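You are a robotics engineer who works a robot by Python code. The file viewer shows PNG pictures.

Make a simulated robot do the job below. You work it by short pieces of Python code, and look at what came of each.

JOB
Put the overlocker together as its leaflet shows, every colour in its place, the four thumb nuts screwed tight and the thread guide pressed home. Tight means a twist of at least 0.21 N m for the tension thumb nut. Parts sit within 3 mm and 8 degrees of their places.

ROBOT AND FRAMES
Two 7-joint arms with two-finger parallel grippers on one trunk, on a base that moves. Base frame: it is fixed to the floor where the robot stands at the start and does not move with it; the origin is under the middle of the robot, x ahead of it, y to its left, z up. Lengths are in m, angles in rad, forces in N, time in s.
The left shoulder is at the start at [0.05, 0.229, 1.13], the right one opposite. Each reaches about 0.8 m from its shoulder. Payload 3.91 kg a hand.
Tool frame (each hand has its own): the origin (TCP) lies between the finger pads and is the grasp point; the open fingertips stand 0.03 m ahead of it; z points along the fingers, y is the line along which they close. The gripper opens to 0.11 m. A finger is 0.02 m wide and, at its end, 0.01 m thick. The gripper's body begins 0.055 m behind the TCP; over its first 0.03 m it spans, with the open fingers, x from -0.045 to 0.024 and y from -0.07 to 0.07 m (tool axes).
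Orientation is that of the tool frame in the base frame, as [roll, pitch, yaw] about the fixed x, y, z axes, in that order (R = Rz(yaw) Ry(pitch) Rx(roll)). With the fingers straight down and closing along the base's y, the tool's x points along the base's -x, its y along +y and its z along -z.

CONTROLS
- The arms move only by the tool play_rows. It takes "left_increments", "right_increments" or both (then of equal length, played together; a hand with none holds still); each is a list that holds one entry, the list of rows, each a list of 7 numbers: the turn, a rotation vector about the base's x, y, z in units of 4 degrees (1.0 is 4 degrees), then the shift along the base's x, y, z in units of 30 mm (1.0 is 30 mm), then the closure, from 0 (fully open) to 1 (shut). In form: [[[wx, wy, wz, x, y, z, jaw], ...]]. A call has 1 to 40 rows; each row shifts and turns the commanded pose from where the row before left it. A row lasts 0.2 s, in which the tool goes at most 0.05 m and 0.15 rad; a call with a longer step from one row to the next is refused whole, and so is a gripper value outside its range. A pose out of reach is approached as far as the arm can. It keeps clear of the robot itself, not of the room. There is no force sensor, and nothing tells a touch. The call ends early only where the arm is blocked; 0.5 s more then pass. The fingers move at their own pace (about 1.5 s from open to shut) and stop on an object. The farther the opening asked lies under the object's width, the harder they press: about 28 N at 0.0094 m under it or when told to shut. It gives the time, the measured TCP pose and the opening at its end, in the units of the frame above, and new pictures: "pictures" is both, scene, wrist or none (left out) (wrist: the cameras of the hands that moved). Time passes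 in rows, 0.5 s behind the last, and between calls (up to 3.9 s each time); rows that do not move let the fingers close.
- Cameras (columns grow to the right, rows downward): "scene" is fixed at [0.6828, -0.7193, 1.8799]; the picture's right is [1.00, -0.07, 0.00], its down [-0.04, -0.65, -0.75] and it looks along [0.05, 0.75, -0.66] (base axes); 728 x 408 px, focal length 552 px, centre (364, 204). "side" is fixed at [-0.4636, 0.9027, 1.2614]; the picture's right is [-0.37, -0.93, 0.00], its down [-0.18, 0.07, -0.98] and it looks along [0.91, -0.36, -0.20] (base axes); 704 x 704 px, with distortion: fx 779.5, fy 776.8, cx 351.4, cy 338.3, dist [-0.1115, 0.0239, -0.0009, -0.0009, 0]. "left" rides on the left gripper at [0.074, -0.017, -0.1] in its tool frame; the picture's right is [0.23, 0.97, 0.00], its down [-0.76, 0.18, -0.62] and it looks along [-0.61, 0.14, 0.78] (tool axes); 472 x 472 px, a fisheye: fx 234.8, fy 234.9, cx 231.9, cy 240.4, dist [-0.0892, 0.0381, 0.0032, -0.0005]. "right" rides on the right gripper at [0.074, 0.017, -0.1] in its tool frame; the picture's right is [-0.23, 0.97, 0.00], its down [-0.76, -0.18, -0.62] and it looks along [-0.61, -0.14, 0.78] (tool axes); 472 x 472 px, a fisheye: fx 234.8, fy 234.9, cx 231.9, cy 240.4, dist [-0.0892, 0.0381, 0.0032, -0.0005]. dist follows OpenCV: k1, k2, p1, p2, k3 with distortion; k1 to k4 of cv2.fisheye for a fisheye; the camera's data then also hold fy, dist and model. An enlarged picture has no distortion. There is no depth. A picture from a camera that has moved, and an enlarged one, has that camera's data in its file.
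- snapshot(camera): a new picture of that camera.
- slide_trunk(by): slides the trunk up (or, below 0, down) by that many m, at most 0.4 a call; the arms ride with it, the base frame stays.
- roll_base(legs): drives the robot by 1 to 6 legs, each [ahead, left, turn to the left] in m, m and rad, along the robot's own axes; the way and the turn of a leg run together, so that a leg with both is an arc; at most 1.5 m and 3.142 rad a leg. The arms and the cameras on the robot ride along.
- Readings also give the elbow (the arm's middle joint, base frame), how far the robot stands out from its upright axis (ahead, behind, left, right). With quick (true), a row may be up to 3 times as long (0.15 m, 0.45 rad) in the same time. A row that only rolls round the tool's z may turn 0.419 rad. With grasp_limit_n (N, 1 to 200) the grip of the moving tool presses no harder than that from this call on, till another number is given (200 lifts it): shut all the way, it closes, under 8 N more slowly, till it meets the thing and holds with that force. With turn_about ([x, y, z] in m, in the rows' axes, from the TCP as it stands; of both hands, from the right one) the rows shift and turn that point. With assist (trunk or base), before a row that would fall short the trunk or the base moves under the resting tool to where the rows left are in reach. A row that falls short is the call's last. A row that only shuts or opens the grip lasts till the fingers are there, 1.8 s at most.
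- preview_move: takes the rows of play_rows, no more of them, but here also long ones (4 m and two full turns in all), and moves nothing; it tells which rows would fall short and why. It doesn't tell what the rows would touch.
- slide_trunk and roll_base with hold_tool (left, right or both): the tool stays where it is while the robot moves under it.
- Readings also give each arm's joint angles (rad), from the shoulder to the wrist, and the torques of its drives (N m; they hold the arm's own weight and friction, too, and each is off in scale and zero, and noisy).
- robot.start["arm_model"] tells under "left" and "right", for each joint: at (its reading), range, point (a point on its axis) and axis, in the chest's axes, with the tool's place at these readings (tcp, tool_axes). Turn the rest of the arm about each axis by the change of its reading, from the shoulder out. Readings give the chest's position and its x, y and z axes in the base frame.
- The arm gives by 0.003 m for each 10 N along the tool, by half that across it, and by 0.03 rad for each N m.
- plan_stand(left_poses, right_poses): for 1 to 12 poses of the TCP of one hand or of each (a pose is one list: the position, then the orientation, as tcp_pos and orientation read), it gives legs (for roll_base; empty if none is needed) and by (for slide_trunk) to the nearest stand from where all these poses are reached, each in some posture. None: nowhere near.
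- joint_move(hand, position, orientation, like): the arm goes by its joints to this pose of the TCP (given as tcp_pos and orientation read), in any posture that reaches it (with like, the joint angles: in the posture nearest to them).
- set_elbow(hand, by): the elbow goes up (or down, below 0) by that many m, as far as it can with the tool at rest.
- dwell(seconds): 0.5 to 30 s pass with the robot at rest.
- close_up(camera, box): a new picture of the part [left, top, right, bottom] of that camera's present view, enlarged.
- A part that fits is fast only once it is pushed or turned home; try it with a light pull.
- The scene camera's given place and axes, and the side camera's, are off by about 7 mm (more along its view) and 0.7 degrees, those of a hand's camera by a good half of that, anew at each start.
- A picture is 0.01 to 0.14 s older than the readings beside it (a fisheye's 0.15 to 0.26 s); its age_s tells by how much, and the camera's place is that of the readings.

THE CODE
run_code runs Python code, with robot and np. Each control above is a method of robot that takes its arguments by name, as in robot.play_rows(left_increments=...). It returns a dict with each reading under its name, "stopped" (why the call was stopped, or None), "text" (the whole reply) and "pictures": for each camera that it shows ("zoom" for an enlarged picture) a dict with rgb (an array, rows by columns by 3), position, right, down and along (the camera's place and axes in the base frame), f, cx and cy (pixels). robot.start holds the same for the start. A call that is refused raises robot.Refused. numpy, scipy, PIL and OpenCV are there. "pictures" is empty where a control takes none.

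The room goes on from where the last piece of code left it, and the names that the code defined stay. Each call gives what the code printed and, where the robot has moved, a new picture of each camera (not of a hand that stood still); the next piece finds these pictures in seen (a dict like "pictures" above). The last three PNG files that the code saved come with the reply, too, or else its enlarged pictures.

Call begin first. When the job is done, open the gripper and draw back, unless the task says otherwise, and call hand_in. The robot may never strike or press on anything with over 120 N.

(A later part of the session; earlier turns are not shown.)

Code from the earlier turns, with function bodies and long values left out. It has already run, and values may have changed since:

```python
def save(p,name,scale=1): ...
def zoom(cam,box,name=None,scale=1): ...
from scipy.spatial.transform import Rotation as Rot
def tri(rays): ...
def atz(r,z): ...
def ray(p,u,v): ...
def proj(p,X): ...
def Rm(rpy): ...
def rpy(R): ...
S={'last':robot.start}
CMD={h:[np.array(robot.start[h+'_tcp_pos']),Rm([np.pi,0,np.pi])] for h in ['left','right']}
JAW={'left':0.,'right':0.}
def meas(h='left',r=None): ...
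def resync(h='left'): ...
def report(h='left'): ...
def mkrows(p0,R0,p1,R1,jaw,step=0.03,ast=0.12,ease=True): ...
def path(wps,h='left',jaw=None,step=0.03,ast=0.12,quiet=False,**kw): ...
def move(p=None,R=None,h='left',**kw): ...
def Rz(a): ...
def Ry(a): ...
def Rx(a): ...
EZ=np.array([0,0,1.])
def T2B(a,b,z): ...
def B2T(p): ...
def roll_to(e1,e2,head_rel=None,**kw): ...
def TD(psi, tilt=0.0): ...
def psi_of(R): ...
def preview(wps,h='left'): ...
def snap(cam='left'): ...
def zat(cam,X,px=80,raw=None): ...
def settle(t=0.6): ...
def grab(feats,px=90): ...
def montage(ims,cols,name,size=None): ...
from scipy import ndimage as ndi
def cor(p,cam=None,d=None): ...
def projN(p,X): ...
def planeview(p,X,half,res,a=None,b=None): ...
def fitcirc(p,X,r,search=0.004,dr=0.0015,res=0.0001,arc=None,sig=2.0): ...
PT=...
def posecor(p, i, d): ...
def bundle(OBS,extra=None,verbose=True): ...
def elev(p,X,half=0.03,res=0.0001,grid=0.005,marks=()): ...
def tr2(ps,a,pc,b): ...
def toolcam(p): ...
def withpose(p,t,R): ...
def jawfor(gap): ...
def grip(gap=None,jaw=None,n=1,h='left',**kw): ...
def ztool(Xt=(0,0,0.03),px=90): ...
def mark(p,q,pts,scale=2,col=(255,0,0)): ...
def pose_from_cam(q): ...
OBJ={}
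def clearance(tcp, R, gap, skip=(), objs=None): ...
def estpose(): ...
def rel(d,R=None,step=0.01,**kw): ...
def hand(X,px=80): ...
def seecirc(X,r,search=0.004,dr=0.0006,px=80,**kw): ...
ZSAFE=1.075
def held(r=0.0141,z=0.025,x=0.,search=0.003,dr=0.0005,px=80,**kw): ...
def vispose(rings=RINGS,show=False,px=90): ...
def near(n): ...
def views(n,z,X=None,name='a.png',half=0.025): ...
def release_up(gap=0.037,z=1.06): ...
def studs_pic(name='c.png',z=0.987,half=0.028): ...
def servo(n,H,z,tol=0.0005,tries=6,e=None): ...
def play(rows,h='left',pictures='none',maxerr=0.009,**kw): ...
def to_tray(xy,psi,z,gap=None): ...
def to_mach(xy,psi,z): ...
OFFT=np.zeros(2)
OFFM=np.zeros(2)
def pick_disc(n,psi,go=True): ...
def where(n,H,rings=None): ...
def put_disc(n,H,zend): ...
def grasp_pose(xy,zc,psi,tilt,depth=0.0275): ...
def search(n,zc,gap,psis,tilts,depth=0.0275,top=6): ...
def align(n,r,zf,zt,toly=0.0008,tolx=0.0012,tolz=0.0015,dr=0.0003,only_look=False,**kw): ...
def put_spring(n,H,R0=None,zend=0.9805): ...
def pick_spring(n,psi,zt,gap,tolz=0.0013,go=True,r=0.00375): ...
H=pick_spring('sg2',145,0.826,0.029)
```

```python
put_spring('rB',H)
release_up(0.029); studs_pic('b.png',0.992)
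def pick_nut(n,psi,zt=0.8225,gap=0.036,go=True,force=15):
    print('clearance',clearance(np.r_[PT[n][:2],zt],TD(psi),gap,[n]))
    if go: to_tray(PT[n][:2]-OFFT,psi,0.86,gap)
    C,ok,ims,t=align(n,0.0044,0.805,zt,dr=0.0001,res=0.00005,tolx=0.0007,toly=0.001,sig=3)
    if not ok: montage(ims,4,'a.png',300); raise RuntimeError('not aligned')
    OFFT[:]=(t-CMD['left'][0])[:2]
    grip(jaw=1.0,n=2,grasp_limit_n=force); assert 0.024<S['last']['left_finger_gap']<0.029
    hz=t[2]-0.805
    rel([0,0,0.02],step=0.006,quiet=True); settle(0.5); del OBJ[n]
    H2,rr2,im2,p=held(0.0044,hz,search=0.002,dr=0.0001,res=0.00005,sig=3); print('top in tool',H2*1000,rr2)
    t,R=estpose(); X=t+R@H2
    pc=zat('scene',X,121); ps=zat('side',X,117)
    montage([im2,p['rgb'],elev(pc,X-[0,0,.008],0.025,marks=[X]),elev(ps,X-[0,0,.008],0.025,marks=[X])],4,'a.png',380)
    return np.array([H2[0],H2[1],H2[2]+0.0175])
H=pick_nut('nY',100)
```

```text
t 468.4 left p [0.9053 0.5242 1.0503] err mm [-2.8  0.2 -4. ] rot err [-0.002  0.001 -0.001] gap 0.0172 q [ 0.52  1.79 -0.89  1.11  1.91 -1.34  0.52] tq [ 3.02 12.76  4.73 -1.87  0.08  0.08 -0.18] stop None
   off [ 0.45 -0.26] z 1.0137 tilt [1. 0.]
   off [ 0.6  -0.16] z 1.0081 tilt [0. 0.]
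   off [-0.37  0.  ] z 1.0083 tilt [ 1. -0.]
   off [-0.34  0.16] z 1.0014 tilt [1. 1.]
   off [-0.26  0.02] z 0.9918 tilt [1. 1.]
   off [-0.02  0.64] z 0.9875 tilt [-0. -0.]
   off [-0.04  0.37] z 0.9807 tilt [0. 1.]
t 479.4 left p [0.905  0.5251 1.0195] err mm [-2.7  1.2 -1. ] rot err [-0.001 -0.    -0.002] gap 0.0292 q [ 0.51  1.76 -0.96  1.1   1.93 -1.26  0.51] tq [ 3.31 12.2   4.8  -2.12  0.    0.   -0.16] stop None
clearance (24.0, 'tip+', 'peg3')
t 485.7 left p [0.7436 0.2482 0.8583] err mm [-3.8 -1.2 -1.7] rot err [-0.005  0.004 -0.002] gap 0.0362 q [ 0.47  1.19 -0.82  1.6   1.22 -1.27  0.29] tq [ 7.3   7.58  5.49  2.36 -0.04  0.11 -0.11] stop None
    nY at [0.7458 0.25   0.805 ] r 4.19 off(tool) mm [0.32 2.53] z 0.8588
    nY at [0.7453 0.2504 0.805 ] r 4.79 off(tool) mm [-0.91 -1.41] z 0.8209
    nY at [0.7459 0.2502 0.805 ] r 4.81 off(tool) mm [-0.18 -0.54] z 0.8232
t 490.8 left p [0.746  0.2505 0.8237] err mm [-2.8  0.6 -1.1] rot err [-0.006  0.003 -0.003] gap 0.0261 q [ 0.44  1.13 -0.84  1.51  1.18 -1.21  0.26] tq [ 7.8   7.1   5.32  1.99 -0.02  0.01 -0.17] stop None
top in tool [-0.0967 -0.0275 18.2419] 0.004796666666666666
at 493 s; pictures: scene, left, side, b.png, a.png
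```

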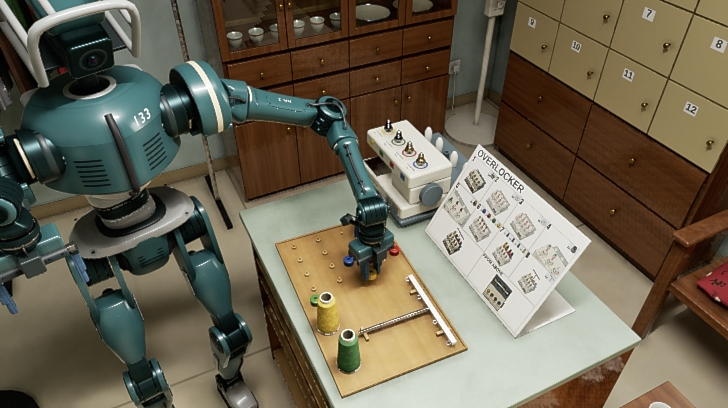

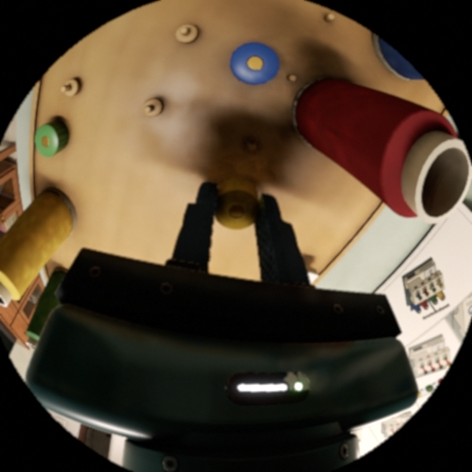

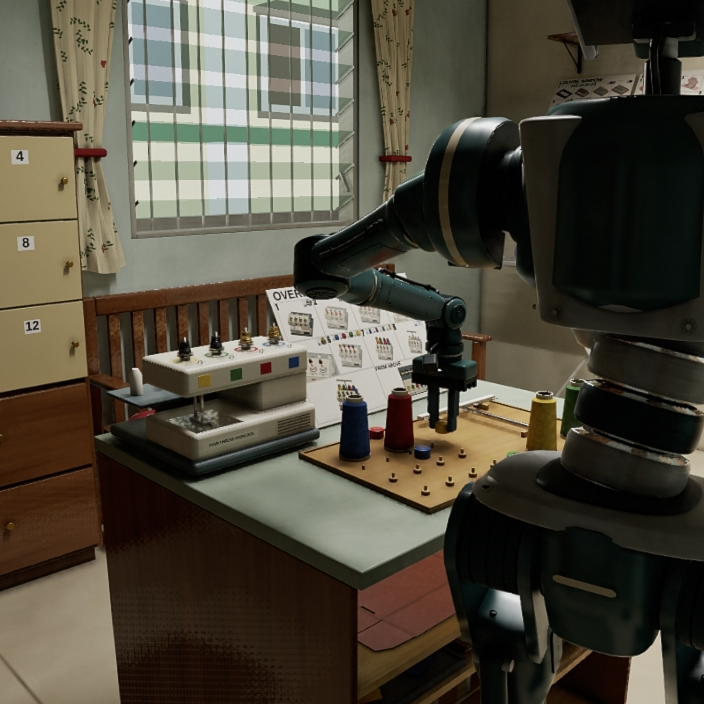

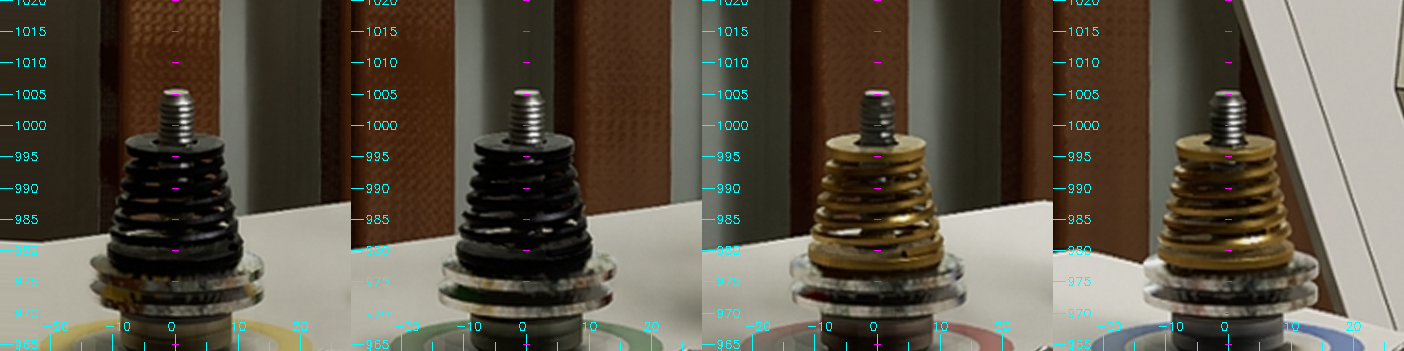

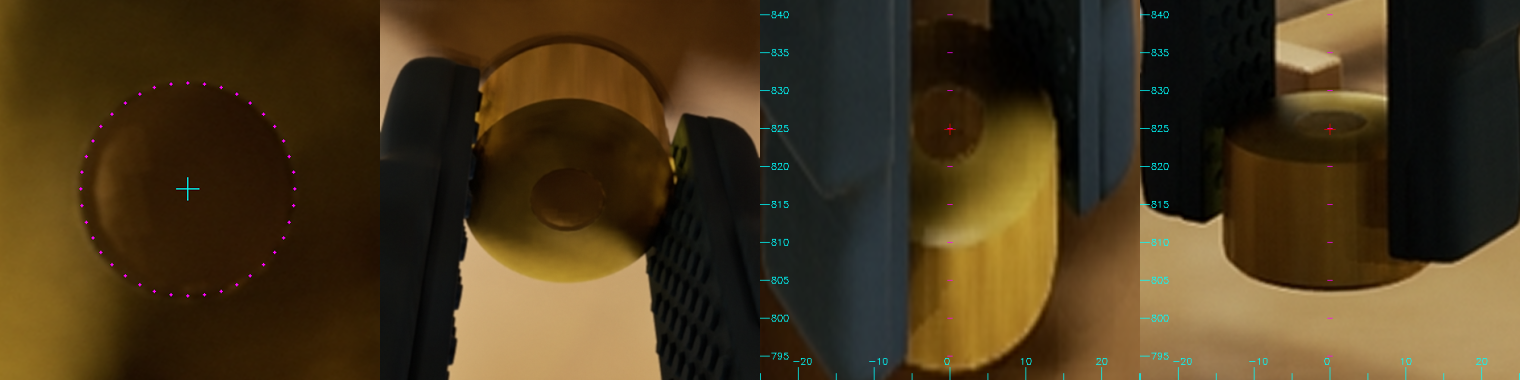

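```python
H[2]=0.0182+0.017
def bring(n,H,R0,z=1.016):
    tgt=np.r_[PT[n][:2]-OFFM,z]-R0@H; p=CMD['left'][0]
    path([(np.r_[p[:2],0.98],None,0.025),(T2B(0.88,0.2,ZSAFE+0.01),R0,0.04),(np.r_[tgt[:2],ZSAFE+0.01],None,0.035),(tgt,None,0.012)])
n='rY'
bring(n,H,TD(192))
e,t,R=servo(n,H,1.0075,tol=0.0004,tries=8)
views(n,1.01,t+R@H,'b.png')
assert np.hypot(*e[:2])<0.0007
def tq(): return np.array(S['last']['left_joint torques'])
z0=CMD['left'][0][2]-e[2]
for i in range(4):
    rel([-e[0]*.4,-e[1]*.4,-0.002],step=0.001,quiet=True); e,t,R=where(n,H); lag=e[2]-(CMD['left'][0][2]-z0); print('      lag mm',round(lag*1000,2),tq())
    if lag>0.0012: break
views(n,1.005,t+R@H,'a.png')
```

```text
t 499.6 left p [0.8286 0.7029 1.0495] err mm [-3.5  1.3 -1.7] rot err [ 0.003 -0.003 -0.006] gap 0.0261 q [ 0.87  2.11 -1.56  1.16  2.16 -1.19  0.52] tq [-2.21  8.32  4.32 -3.45 -0.02  0.04 -0.15] stop None
   off [-1.48  1.16] z 1.014 tilt [2. 4.]
   off [ 1.15 -0.26] z 1.008 tilt [4. 4.]
   off [ 0.2  -0.21] z 1.0072 tilt [1. 5.]
   off [ 0.16 -0.69] z 1.0054 tilt [3. 4.]
      lag mm 0.23 [-2.12  8.2   4.2  -3.28  0.    0.01 -0.16]
   off [ 0.16 -0.32] z 1.0026 tilt [3. 6.]
      lag mm -0.66 [-2.35  8.21  4.49 -2.94  0.21  0.01 -0.16]
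   off [0.13 0.05] z 1.001 tilt [ 1. -4.]
      lag mm -0.19 [-2.14  8.69  4.21 -3.01  0.05  0.04 -0.14]
   off [0.13 0.  ] z 1.0011 tilt [ 3. -5.]
      lag mm 1.86 [-2.13  7.23  3.08 -2.4  -0.03 -0.05 -0.14]
at 509 s; pictures: scene, left, side, b.png, a.png
```

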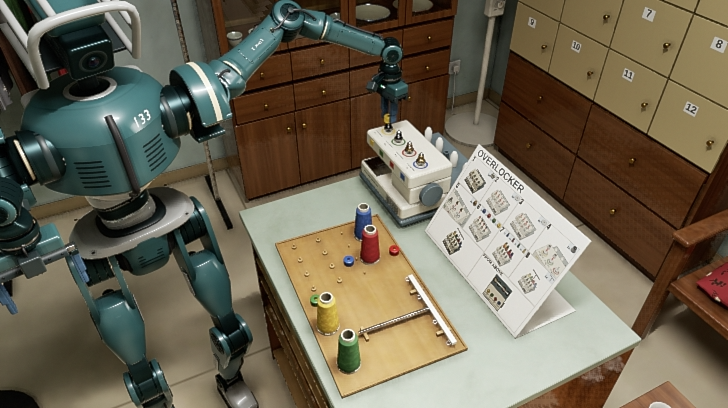

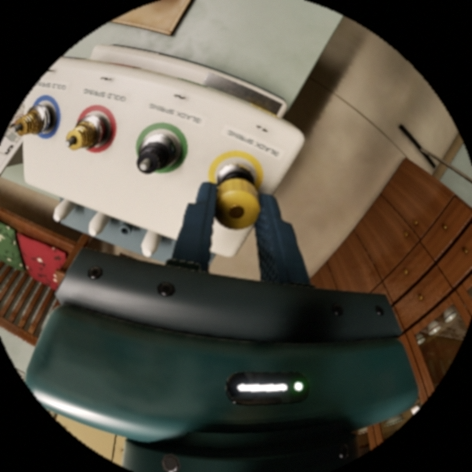

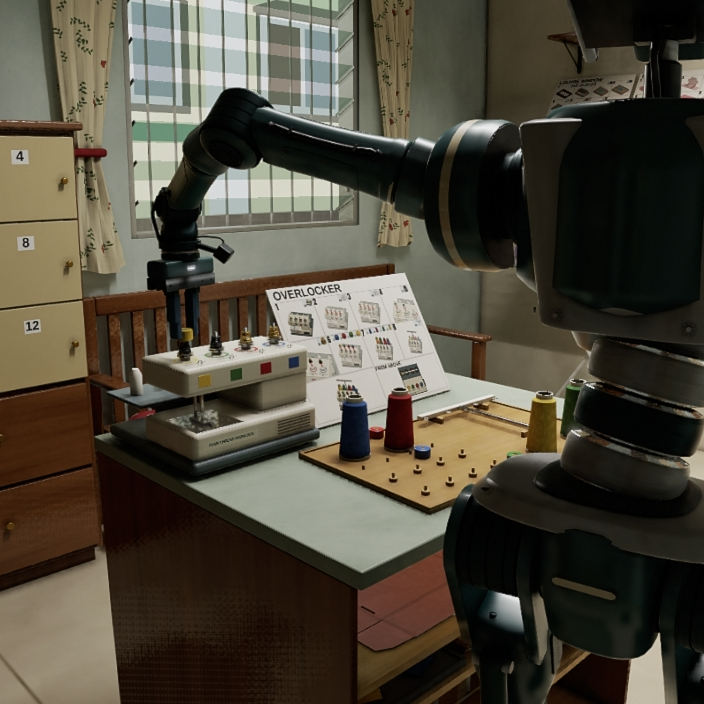

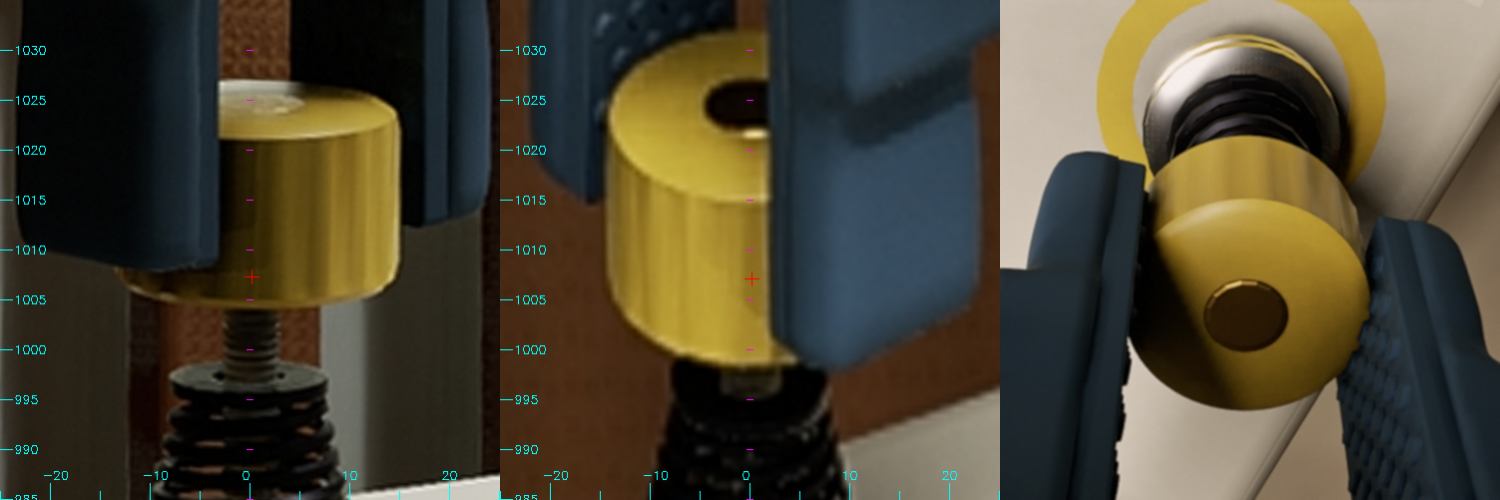

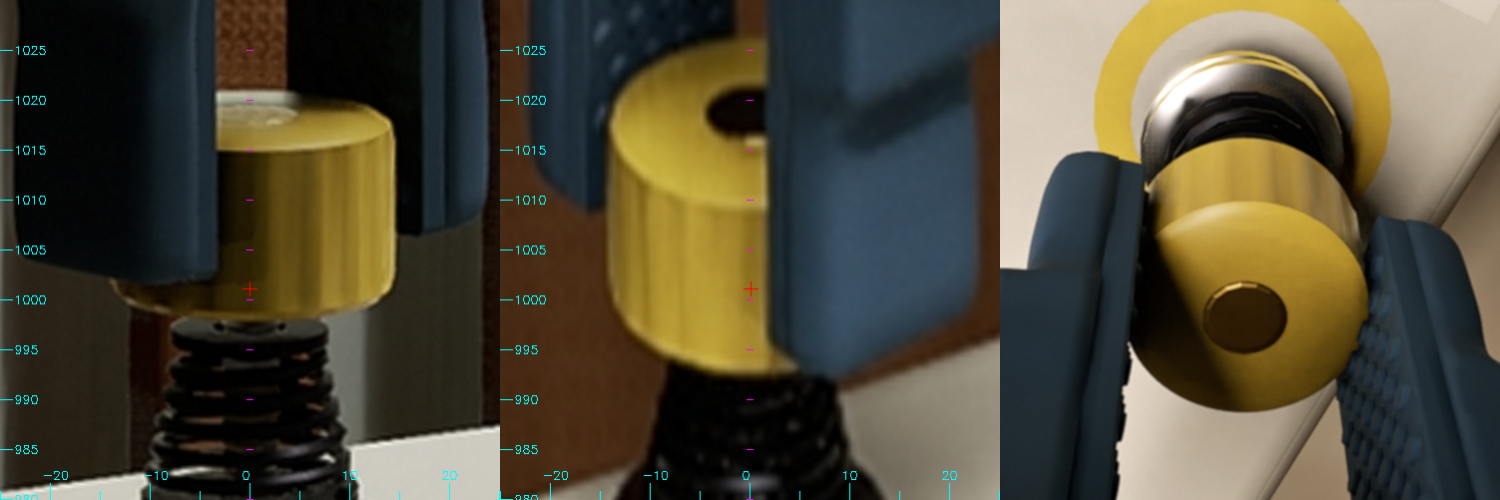

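```python
def turn(deg,dz=0.,dxy=(0,0),jaw=None,rate=0.14,maxang=0.06):
    a=np.radians(deg); nn=max(1,int(np.ceil(abs(a)/rate))); j=JAW['left'] if jaw is None else jaw
    rows=[[0,0,a/nn/np.radians(4),dxy[0]/nn/0.03,dxy[1]/nn/0.03,dz/nn/0.03,j]]*nn
    return play(rows)
def state():
    r=S['last'];p,R=meas(); e=Rot.from_matrix(R@CMD['left'][1].T).as_rotvec()
    print('   psi %.0f q7 %.2f tq7 %.2f yawlag %.3f gap %.4f z %.4f zlag %.1f'%(psi_of(R),r['left_joint angles'][6],r['left_joint torques'][6],e[2],r['left_finger_gap'],p[2],(p[2]-CMD['left'][0][2])*1000),'xy off',np.round((p+R@[0,0,0.03]-PT[n])[:2]*1000,1),'tq',tq()[:4])
state()
for i in range(4):
    turn(-45,-0.0001); state()
views(n,1.005,None,'a.png')
```

```text
psi 192 q7 0.51 tq7 -0.14 yawlag -0.004 gap 0.0263 z 1.0372 zlag 0.9 xy off [-0.4  0.2] tq [-2.13  7.23  3.08 -2.4 ]
   psi 147 q7 -0.23 tq7 -0.20 yawlag -0.001 gap 0.0263 z 1.0371 zlag 0.9 xy off [-0.3  0.4] tq [-1.84  4.96  3.92 -2.83]
   psi 102 q7 -1.00 tq7 -0.19 yawlag -0.001 gap 0.0263 z 1.0369 zlag 0.8 xy off [-0.4  0.4] tq [-2.13  4.63  4.19 -1.84]
   psi 57 q7 -1.77 tq7 -0.21 yawlag -0.004 gap 0.0263 z 1.0368 zlag 0.8 xy off [-0.2  0.5] tq [-2.18  4.04  4.   -1.33]
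   psi 12 q7 -2.54 tq7 -0.20 yawlag 0.001 gap 0.0263 z 1.0358 zlag -0.1 xy off [ 0.7 -0.8] tq [-2.2   1.8   4.43 -0.26]
at 515 s; pictures: scene, left, side, a.png
```

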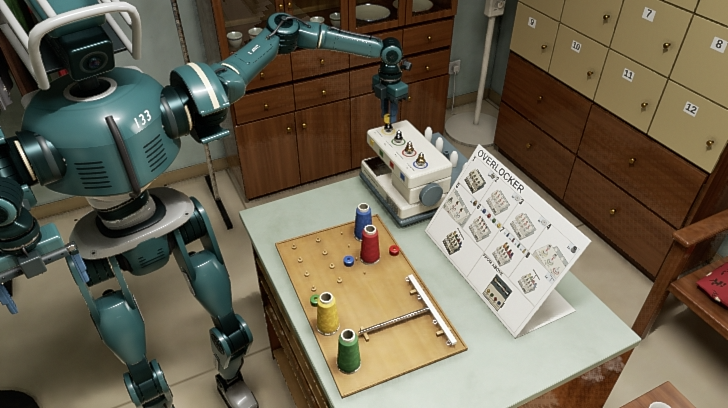

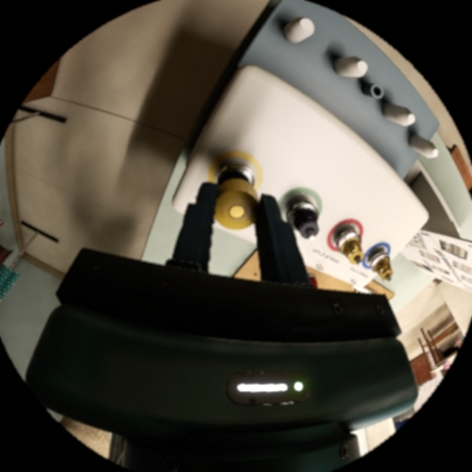

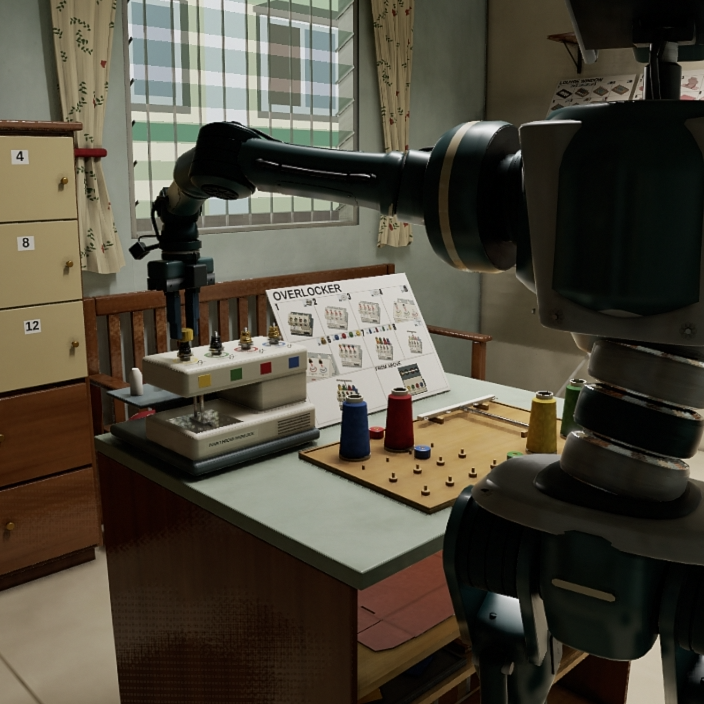

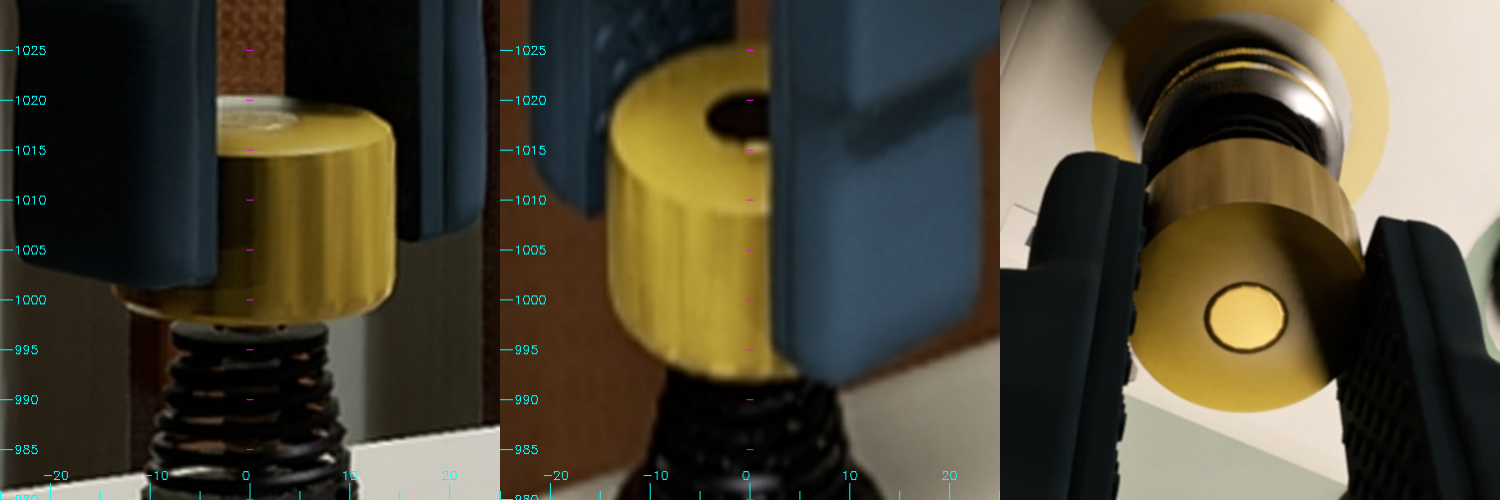

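```python
def nut_top(n):
    # height of the nut's front top edge seen from the side camera, as a picture
    ps=zat('side',np.r_[PT[n][:2],1.0],117); return elev(ps,np.r_[PT[n][:2],1.0],0.025,0.000125)
def rewind(n,psi_to=300,gap=0.038):
    grip_q(gap); cur=psi_of(CMD['left'][1]); cur=cur-360 if cur>340 else cur
    turn(psi_to-cur,rate=0.3)
def grip_q(gap=None,jaw=None,**kw):
    j=jawfor(gap) if jaw is None else jaw
    return play([[0,0,0,0,0,0,j]]*2,**kw)
def centre(n,ztcp,tol=0.0006):
    for i in range(4):
        settle(0.5); t,R=estpose(); C,rr,im,p,t,R=seecirc(np.r_[PT[n][:2],0.9645],0.0218,search=0.003,dr=0.0003,px=100,res=0.00015) if False else (None,None,None,None,t,R)
        e=t+R@[0,0,0.025]-np.r_[PT[n][:2],ztcp-0.025]
        if np.hypot(*e[:2])<tol+0.0003 and abs(e[2])<0.0012: break
        rel(-e*0.7,quiet=True)
    print('   centred',np.round(e*1000,1)); return e
def stroke(n,total=280,sub=35,thr=-0.27):
    done=0; log=[]
    while done<total-1e-6:
        turn(-sub,-0.001*sub/360); done+=sub; log.append(S['last']['left_joint torques'][6])
        if log[-1]<thr: break
    print('   stroke',done,'tq7',log); state(); return done,log[-1]<thr
zn=1.0006; ims=[]
for k_ in range(3):
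    rewind(n); ims.append(nut_top(n)); centre(n,zn+0.0352); grip_q(jaw=1.0,grasp_limit_n=15); state()
    d,hit=stroke(n); zn-=d/360*0.001
    if hit: break
ims.append(nut_top(n)); montage(ims,4,'a.png'); print(zn)
```

```text
centred [ 0.2 -1.1  0.9]
   psi 300 q7 2.27 tq7 -0.17 yawlag -0.006 gap 0.0264 z 1.0358 zlag -1.6 xy off [-0.6 -0. ] tq [-1.99 13.04  2.22 -4.93]
   stroke 280 tq7 [-0.23, -0.19, -0.22, -0.14, -0.2, -0.2, -0.21, -0.21]
   psi 20 q7 -2.40 tq7 -0.21 yawlag -0.004 gap 0.0264 z 1.0351 zlag -1.5 xy off [-1.5 -0.7] tq [-2.58  4.47  5.77 -3.54]
   centred [ 0.3  0.8 -0.6]
   psi 300 q7 2.29 tq7 -0.11 yawlag -0.006 gap 0.0270 z 1.0356 zlag -1.0 xy off [-0.4 -0.3] tq [-1.75 12.65  3.   -4.15]
   stroke 280 tq7 [-0.19, -0.2, -0.21, -0.21, -0.18, -0.17, -0.21, -0.13]
   psi 19 q7 -2.41 tq7 -0.13 yawlag -0.009 gap 0.0270 z 1.0350 zlag -0.8 xy off [-0.  -0.1] tq [-2.99  4.33  7.12 -2.24]
   centred [-0.2  0.1 -0.1]
   psi 300 q7 2.29 tq7 -0.17 yawlag -0.005 gap 0.0270 z 1.0343 zlag -0.4 xy off [-0.5 -0.5] tq [-1.48 12.05  2.83 -4.25]
   stroke 280 tq7 [-0.22, -0.19, -0.22, -0.18, -0.19, -0.21, -0.2, -0.21]
   psi 19 q7 -2.41 tq7 -0.21 yawlag -0.009 gap 0.0270 z 1.0337 zlag -0.3 xy off [-0.4 -0.9] tq [-2.87  4.04  4.77 -2.94]
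0.9982666666666666
at 572 s; pictures: scene, left, side, a.png
```

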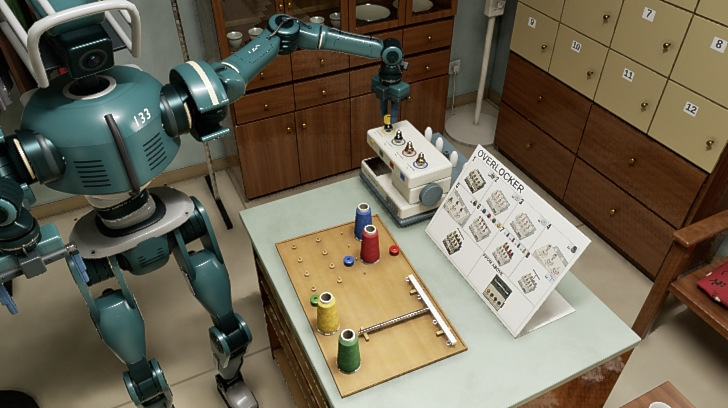

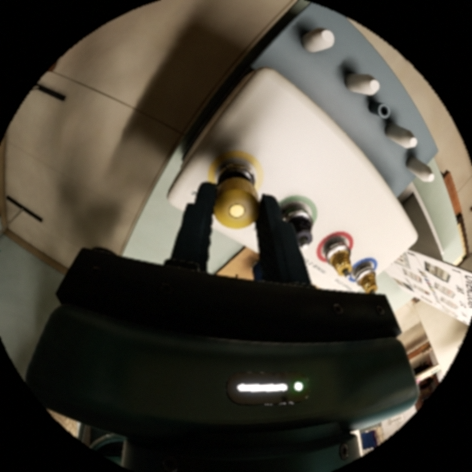

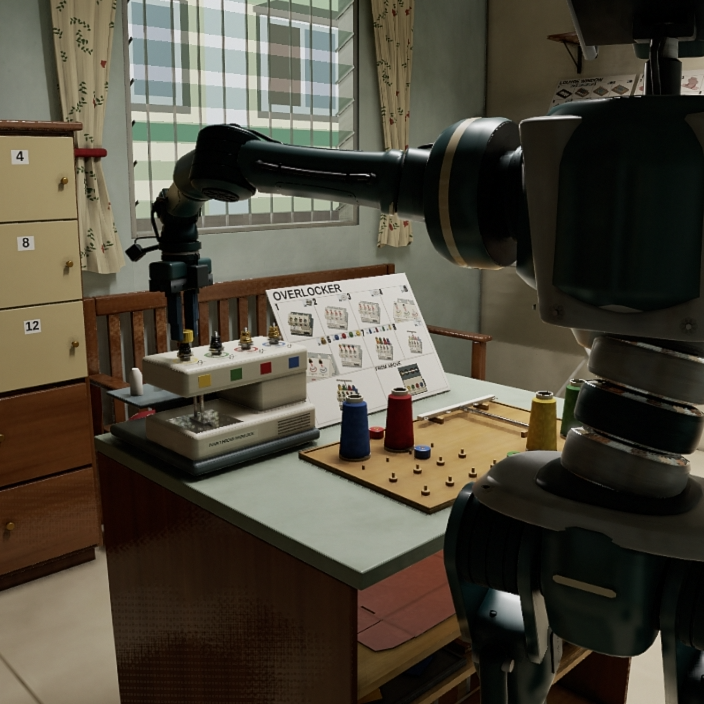

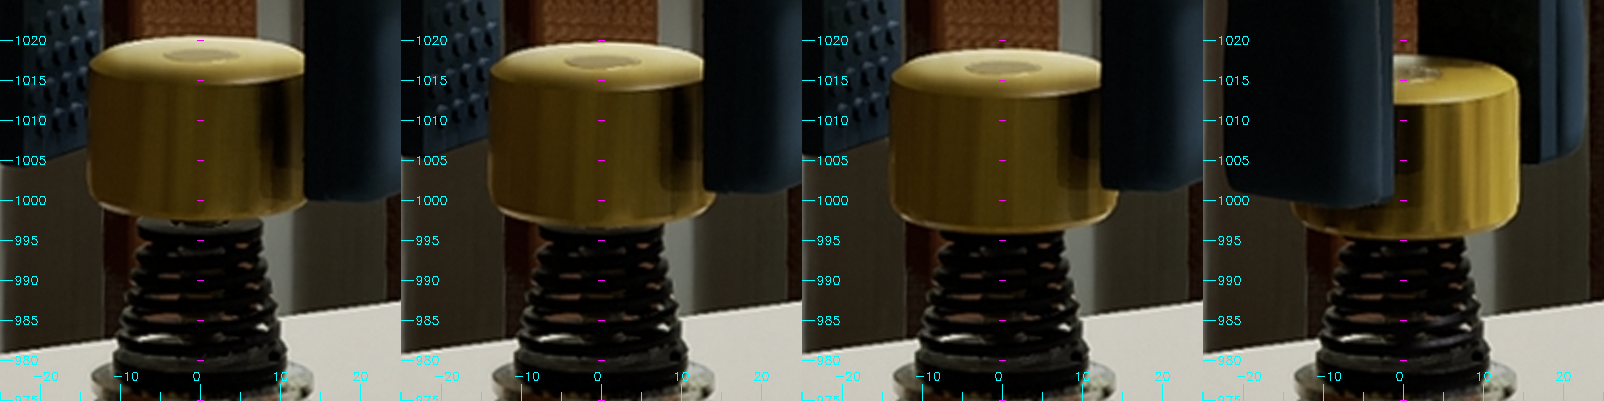

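```python
ims=[]
for k_ in range(3):
    rewind(n); ims.append(nut_top(n)); centre(n,zn+0.0352); grip_q(jaw=1.0,grasp_limit_n=15); state()
    d,hit=stroke(n,280,20); zn-=d/360*0.001
    if hit: break
ims.append(nut_top(n)); montage(ims,4,'a.png'); print(zn)
```

```text
centred [-0.9  0.1  0.2]
   psi 299 q7 2.29 tq7 -0.14 yawlag -0.009 gap 0.0270 z 1.0339 zlag -0.0 xy off [-1.7  0.2] tq [-1.82 12.05  3.03 -4.37]
   stroke 280 tq7 [-0.2, -0.22, -0.15, -0.22, -0.19, -0.23, -0.24, -0.22, -0.19, -0.19, -0.2, -0.22, -0.22, -0.23]
   psi 19 q7 -2.41 tq7 -0.23 yawlag -0.011 gap 0.0262 z 1.0347 zlag 1.6 xy off [ 0.5 -0.1] tq [-2.67  4.66  5.65 -1.96]
   centred [-0.2 -0.7  0.4]
   psi 299 q7 2.31 tq7 -0.21 yawlag -0.009 gap 0.0264 z 1.0333 zlag 1.6 xy off [-0.7 -1.2] tq [-1.3  11.35  3.69 -4.98]
   stroke 100 tq7 [-0.22, -0.24, -0.25, -0.25, -0.29]
   psi 200 q7 0.67 tq7 -0.29 yawlag -0.003 gap 0.0264 z 1.0323 zlag 0.9 xy off [-1.   0.6] tq [-1.51  8.29  5.66 -4.5 ]
0.997211111111111
at 608 s; pictures: scene, left, side, a.png
```

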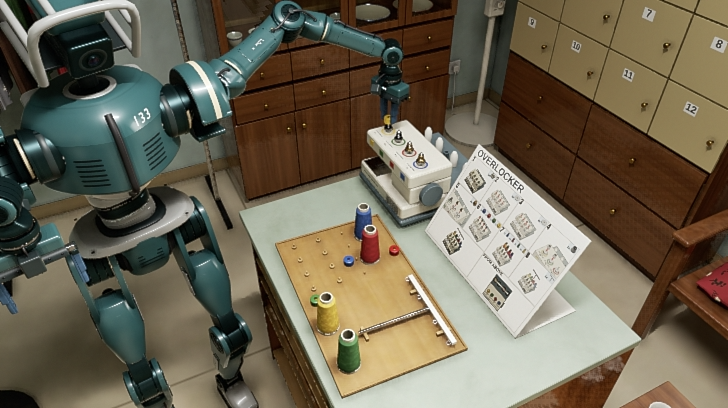

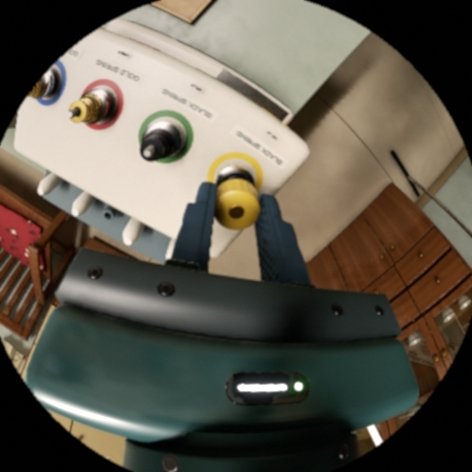

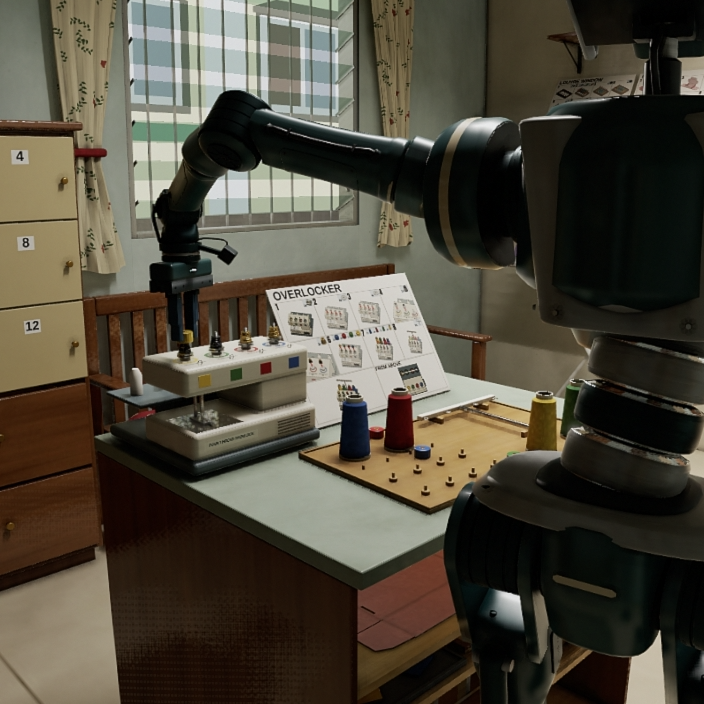

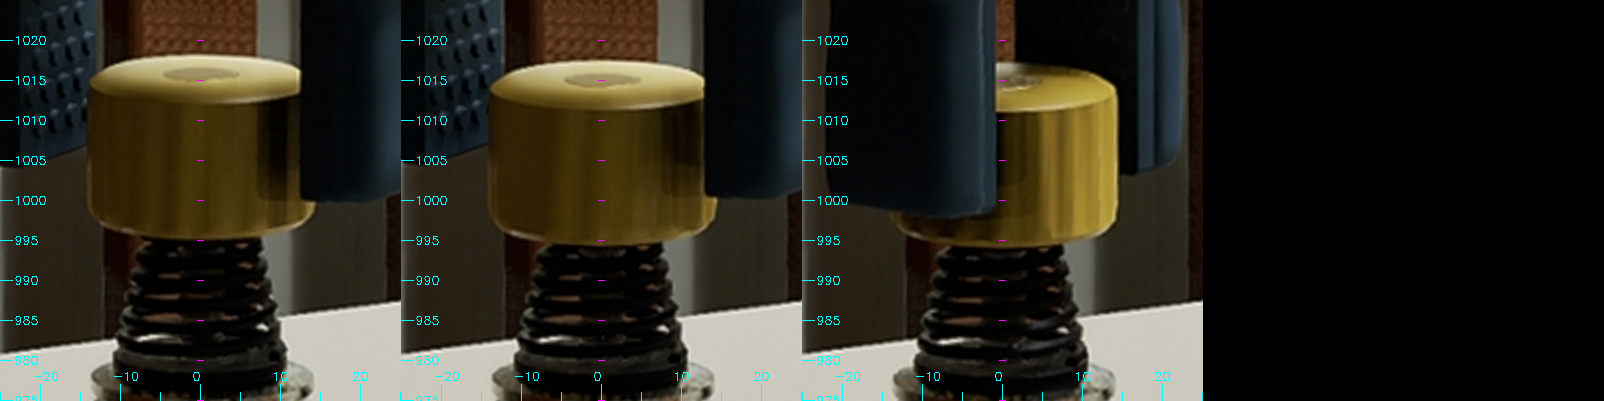

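```python
def tighten(n,target=-0.52,sub=6,maxdeg=150):
    log=[];done=0
    while done<maxdeg:
        turn(-sub,-0.001*sub/360,rate=0.06); done+=sub; r=S['last']; p,R=meas()
        log.append((done,r['left_joint torques'][6],round(float(Rot.from_matrix(R@CMD['left'][1].T).as_rotvec()[2]),3)))
        if log[-1][1]<target: break
        if len(log)>6 and log[-1][1]<-0.33 and min(l[1] for l in log[-4:])>min(l[1] for l in log[:-4])-0.005: print('plateau'); break
    print(log); state(); return log
p0=ztool((0,0,0.025),80)
log=tighten(n)
p1=ztool((0,0,0.025),80)
montage([p0['rgb'],p1['rgb'],nut_top(n)],3,'a.png',400)
```

```text
plateau
[(6, -0.31, -0.007), (12, -0.29, -0.002), (18, -0.31, -0.006), (24, -0.29, -0.007), (30, -0.34, -0.007), (36, -0.3, -0.005), (42, -0.33, -0.008), (48, -0.32, -0.002), (54, -0.32, -0.0), (60, -0.27, -0.005), (66, -0.28, -0.009), (72, -0.17, -0.006), (78, -0.36, -0.003), (84, -0.36, -0.003), (90, -0.37, -0.001), (96, -0.39, 0.004), (102, -0.38, 0.002), (108, -0.37, -0.002), (114, -0.37, 0.005), (120, -0.37, -0.002)]
   psi 80 q7 -1.37 tq7 -0.37 yawlag -0.002 gap 0.0270 z 1.0332 zlag 2.1 xy off [ 1.3 -1.1] tq [-2.49  4.43  5.24 -3.31]
at 622 s; pictures: scene, left, side, a.png
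```

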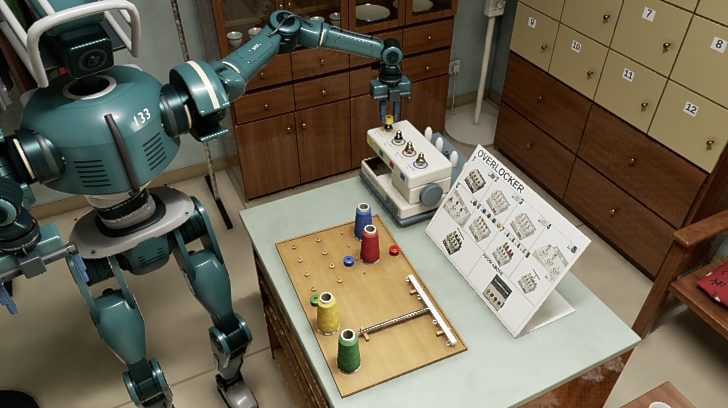

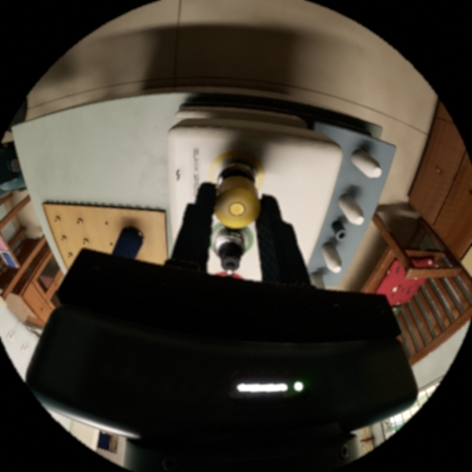

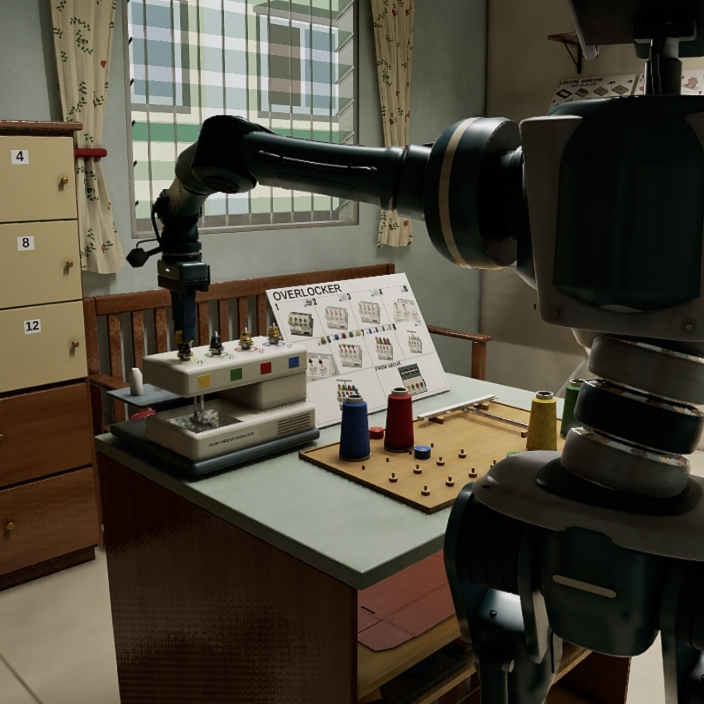

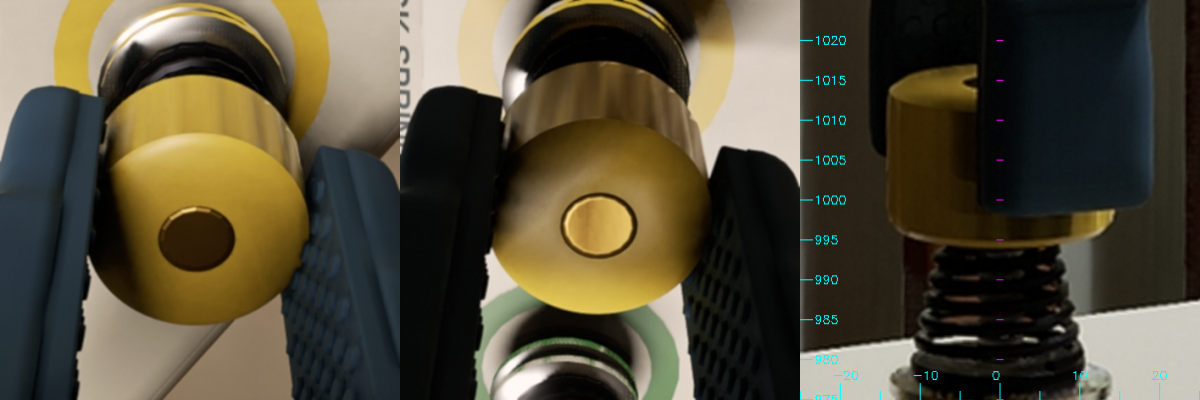

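```python
rewind(n,300); centre(n,0.997+0.033); imA=nut_top(n); print('free tq7',tq()[6])
grip_q(jaw=1.0,grasp_limit_n=200); state()
p0=ztool((0,0,0.025),80)
log=tighten(n,target=-0.55,sub=5,maxdeg=100)
p1=ztool((0,0,0.025),80)
montage([p0['rgb'],p1['rgb'],imA,nut_top(n)],4,'a.png',400)
```

```text
centred [ 0.4 -0.7  1. ]
free tq7 -0.16
   psi 299 q7 2.30 tq7 -0.16 yawlag -0.011 gap 0.0261 z 1.0305 zlag 2.4 xy off [-0.3 -1.2] tq [-1.59 11.84  2.92 -4.44]
plateau
[(5, -0.44, 0.002), (10, -0.43, 0.004), (15, -0.5, 0.005), (20, -0.48, -0.003), (25, -0.46, 0.003), (30, -0.49, 0.004), (35, -0.5, 0.002)]
   psi 265 q7 1.74 tq7 -0.50 yawlag 0.002 gap 0.0262 z 1.0311 zlag 3.1 xy off [-0.8 -0.8] tq [-1.77  9.66  2.95 -4.71]
at 634 s; pictures: scene, left, side, a.png
```

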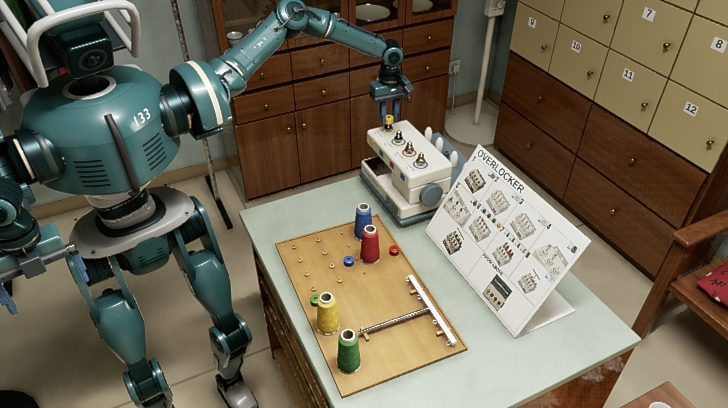

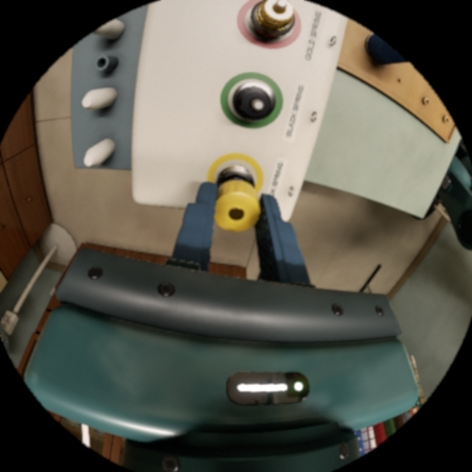

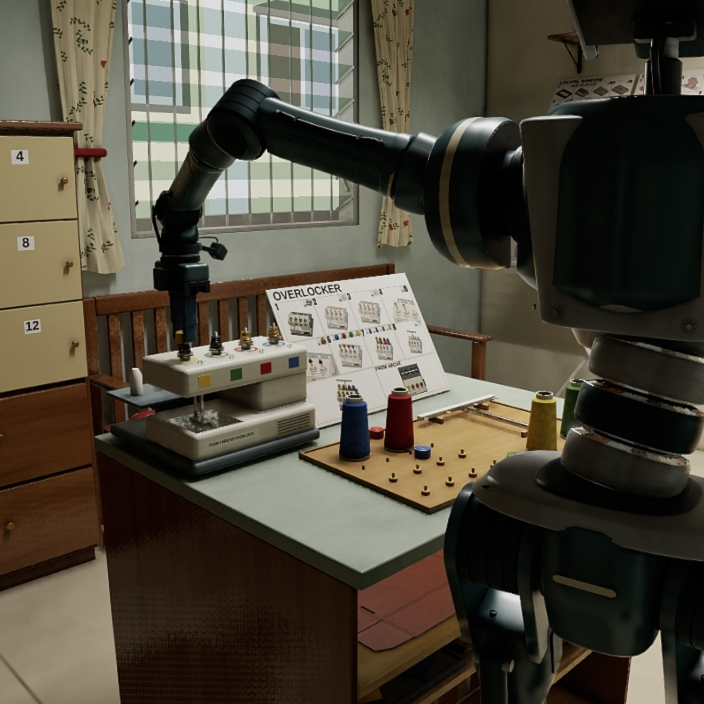

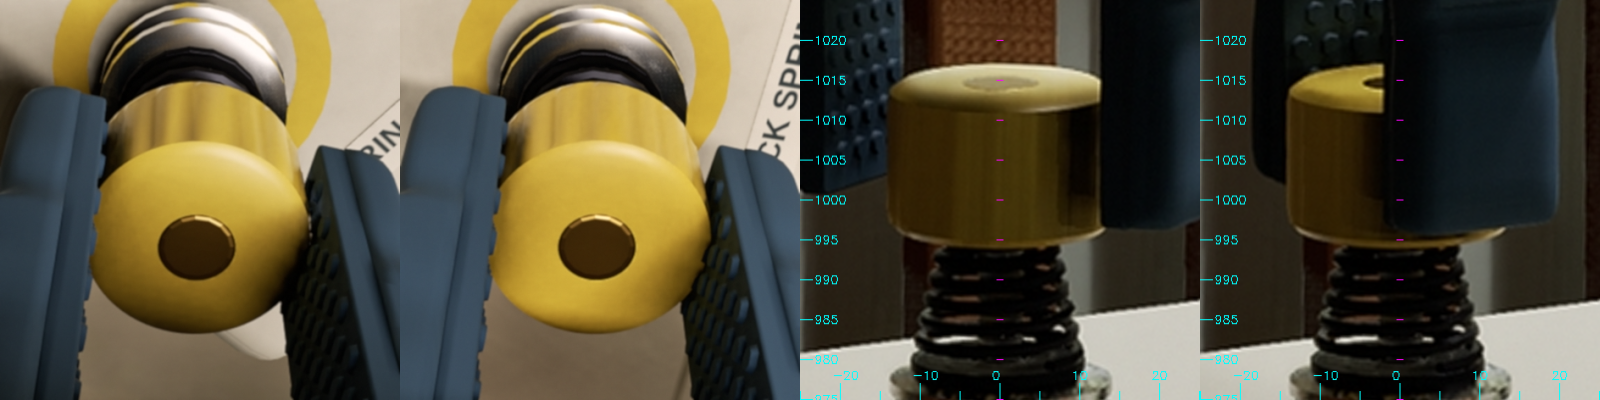

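```python
def nut_h(n,show=False):
    ps=zat('side',np.r_[PT[n][:2],1.0],117); X=np.r_[PT[n][:2],1.0]; q=cor(ps); d=X-q['position']; d[2]=0; d/=np.linalg.norm(d); a=np.cross(d,EZ)
    im,N=planeview(q,X,0.025,0.00005,a,-EZ); g=im.astype(float)[:,N-60:N+60].mean(1); g=ndi.gaussian_filter1d(g,3,axis=0)
    gr=np.linalg.norm(np.gradient(g,axis=0),axis=1); zz=1.0-(np.arange(len(gr))-N)*0.00005
    pk=[i for i in range(1,len(gr)-1) if gr[i]>gr[i-1] and gr[i]>=gr[i+1] and zz[i]>1.008 and gr[i]>0.35*gr[zz>1.008].max()]
    out=[]
    for i in pk:
        s=(gr[i-1]-gr[i+1])/(2*(gr[i-1]-2*gr[i]+gr[i+1])); out.append(round((zz[i]-s*0.00005)*1000,2))
    return out
rewind(n,300); centre(n,0.997+0.033); h1=nut_h(n); print('edges',h1,'free',tq()[6])
grip_q(jaw=1.0,grasp_limit_n=200)
lg=[]
for i in range(8):
    turn(-8,0,rate=0.05); lg.append(S['last']['left_joint torques'][6])
print(lg)
rewind(n,300); print('edges',nut_h(n),'free',tq()[6])
montage([imA,nut_top(n)],2,'a.png',400)
```

```text
centred [-0.3  0.4 -0.1]
edges [np.float64(1017.01)] free -0.2
[-0.45, -0.46, -0.36, -0.24, -0.53, -0.55, -0.61, -0.59]
edges [np.float64(1016.97)] free -0.21
at 648 s; pictures: scene, left, side, a.png
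```

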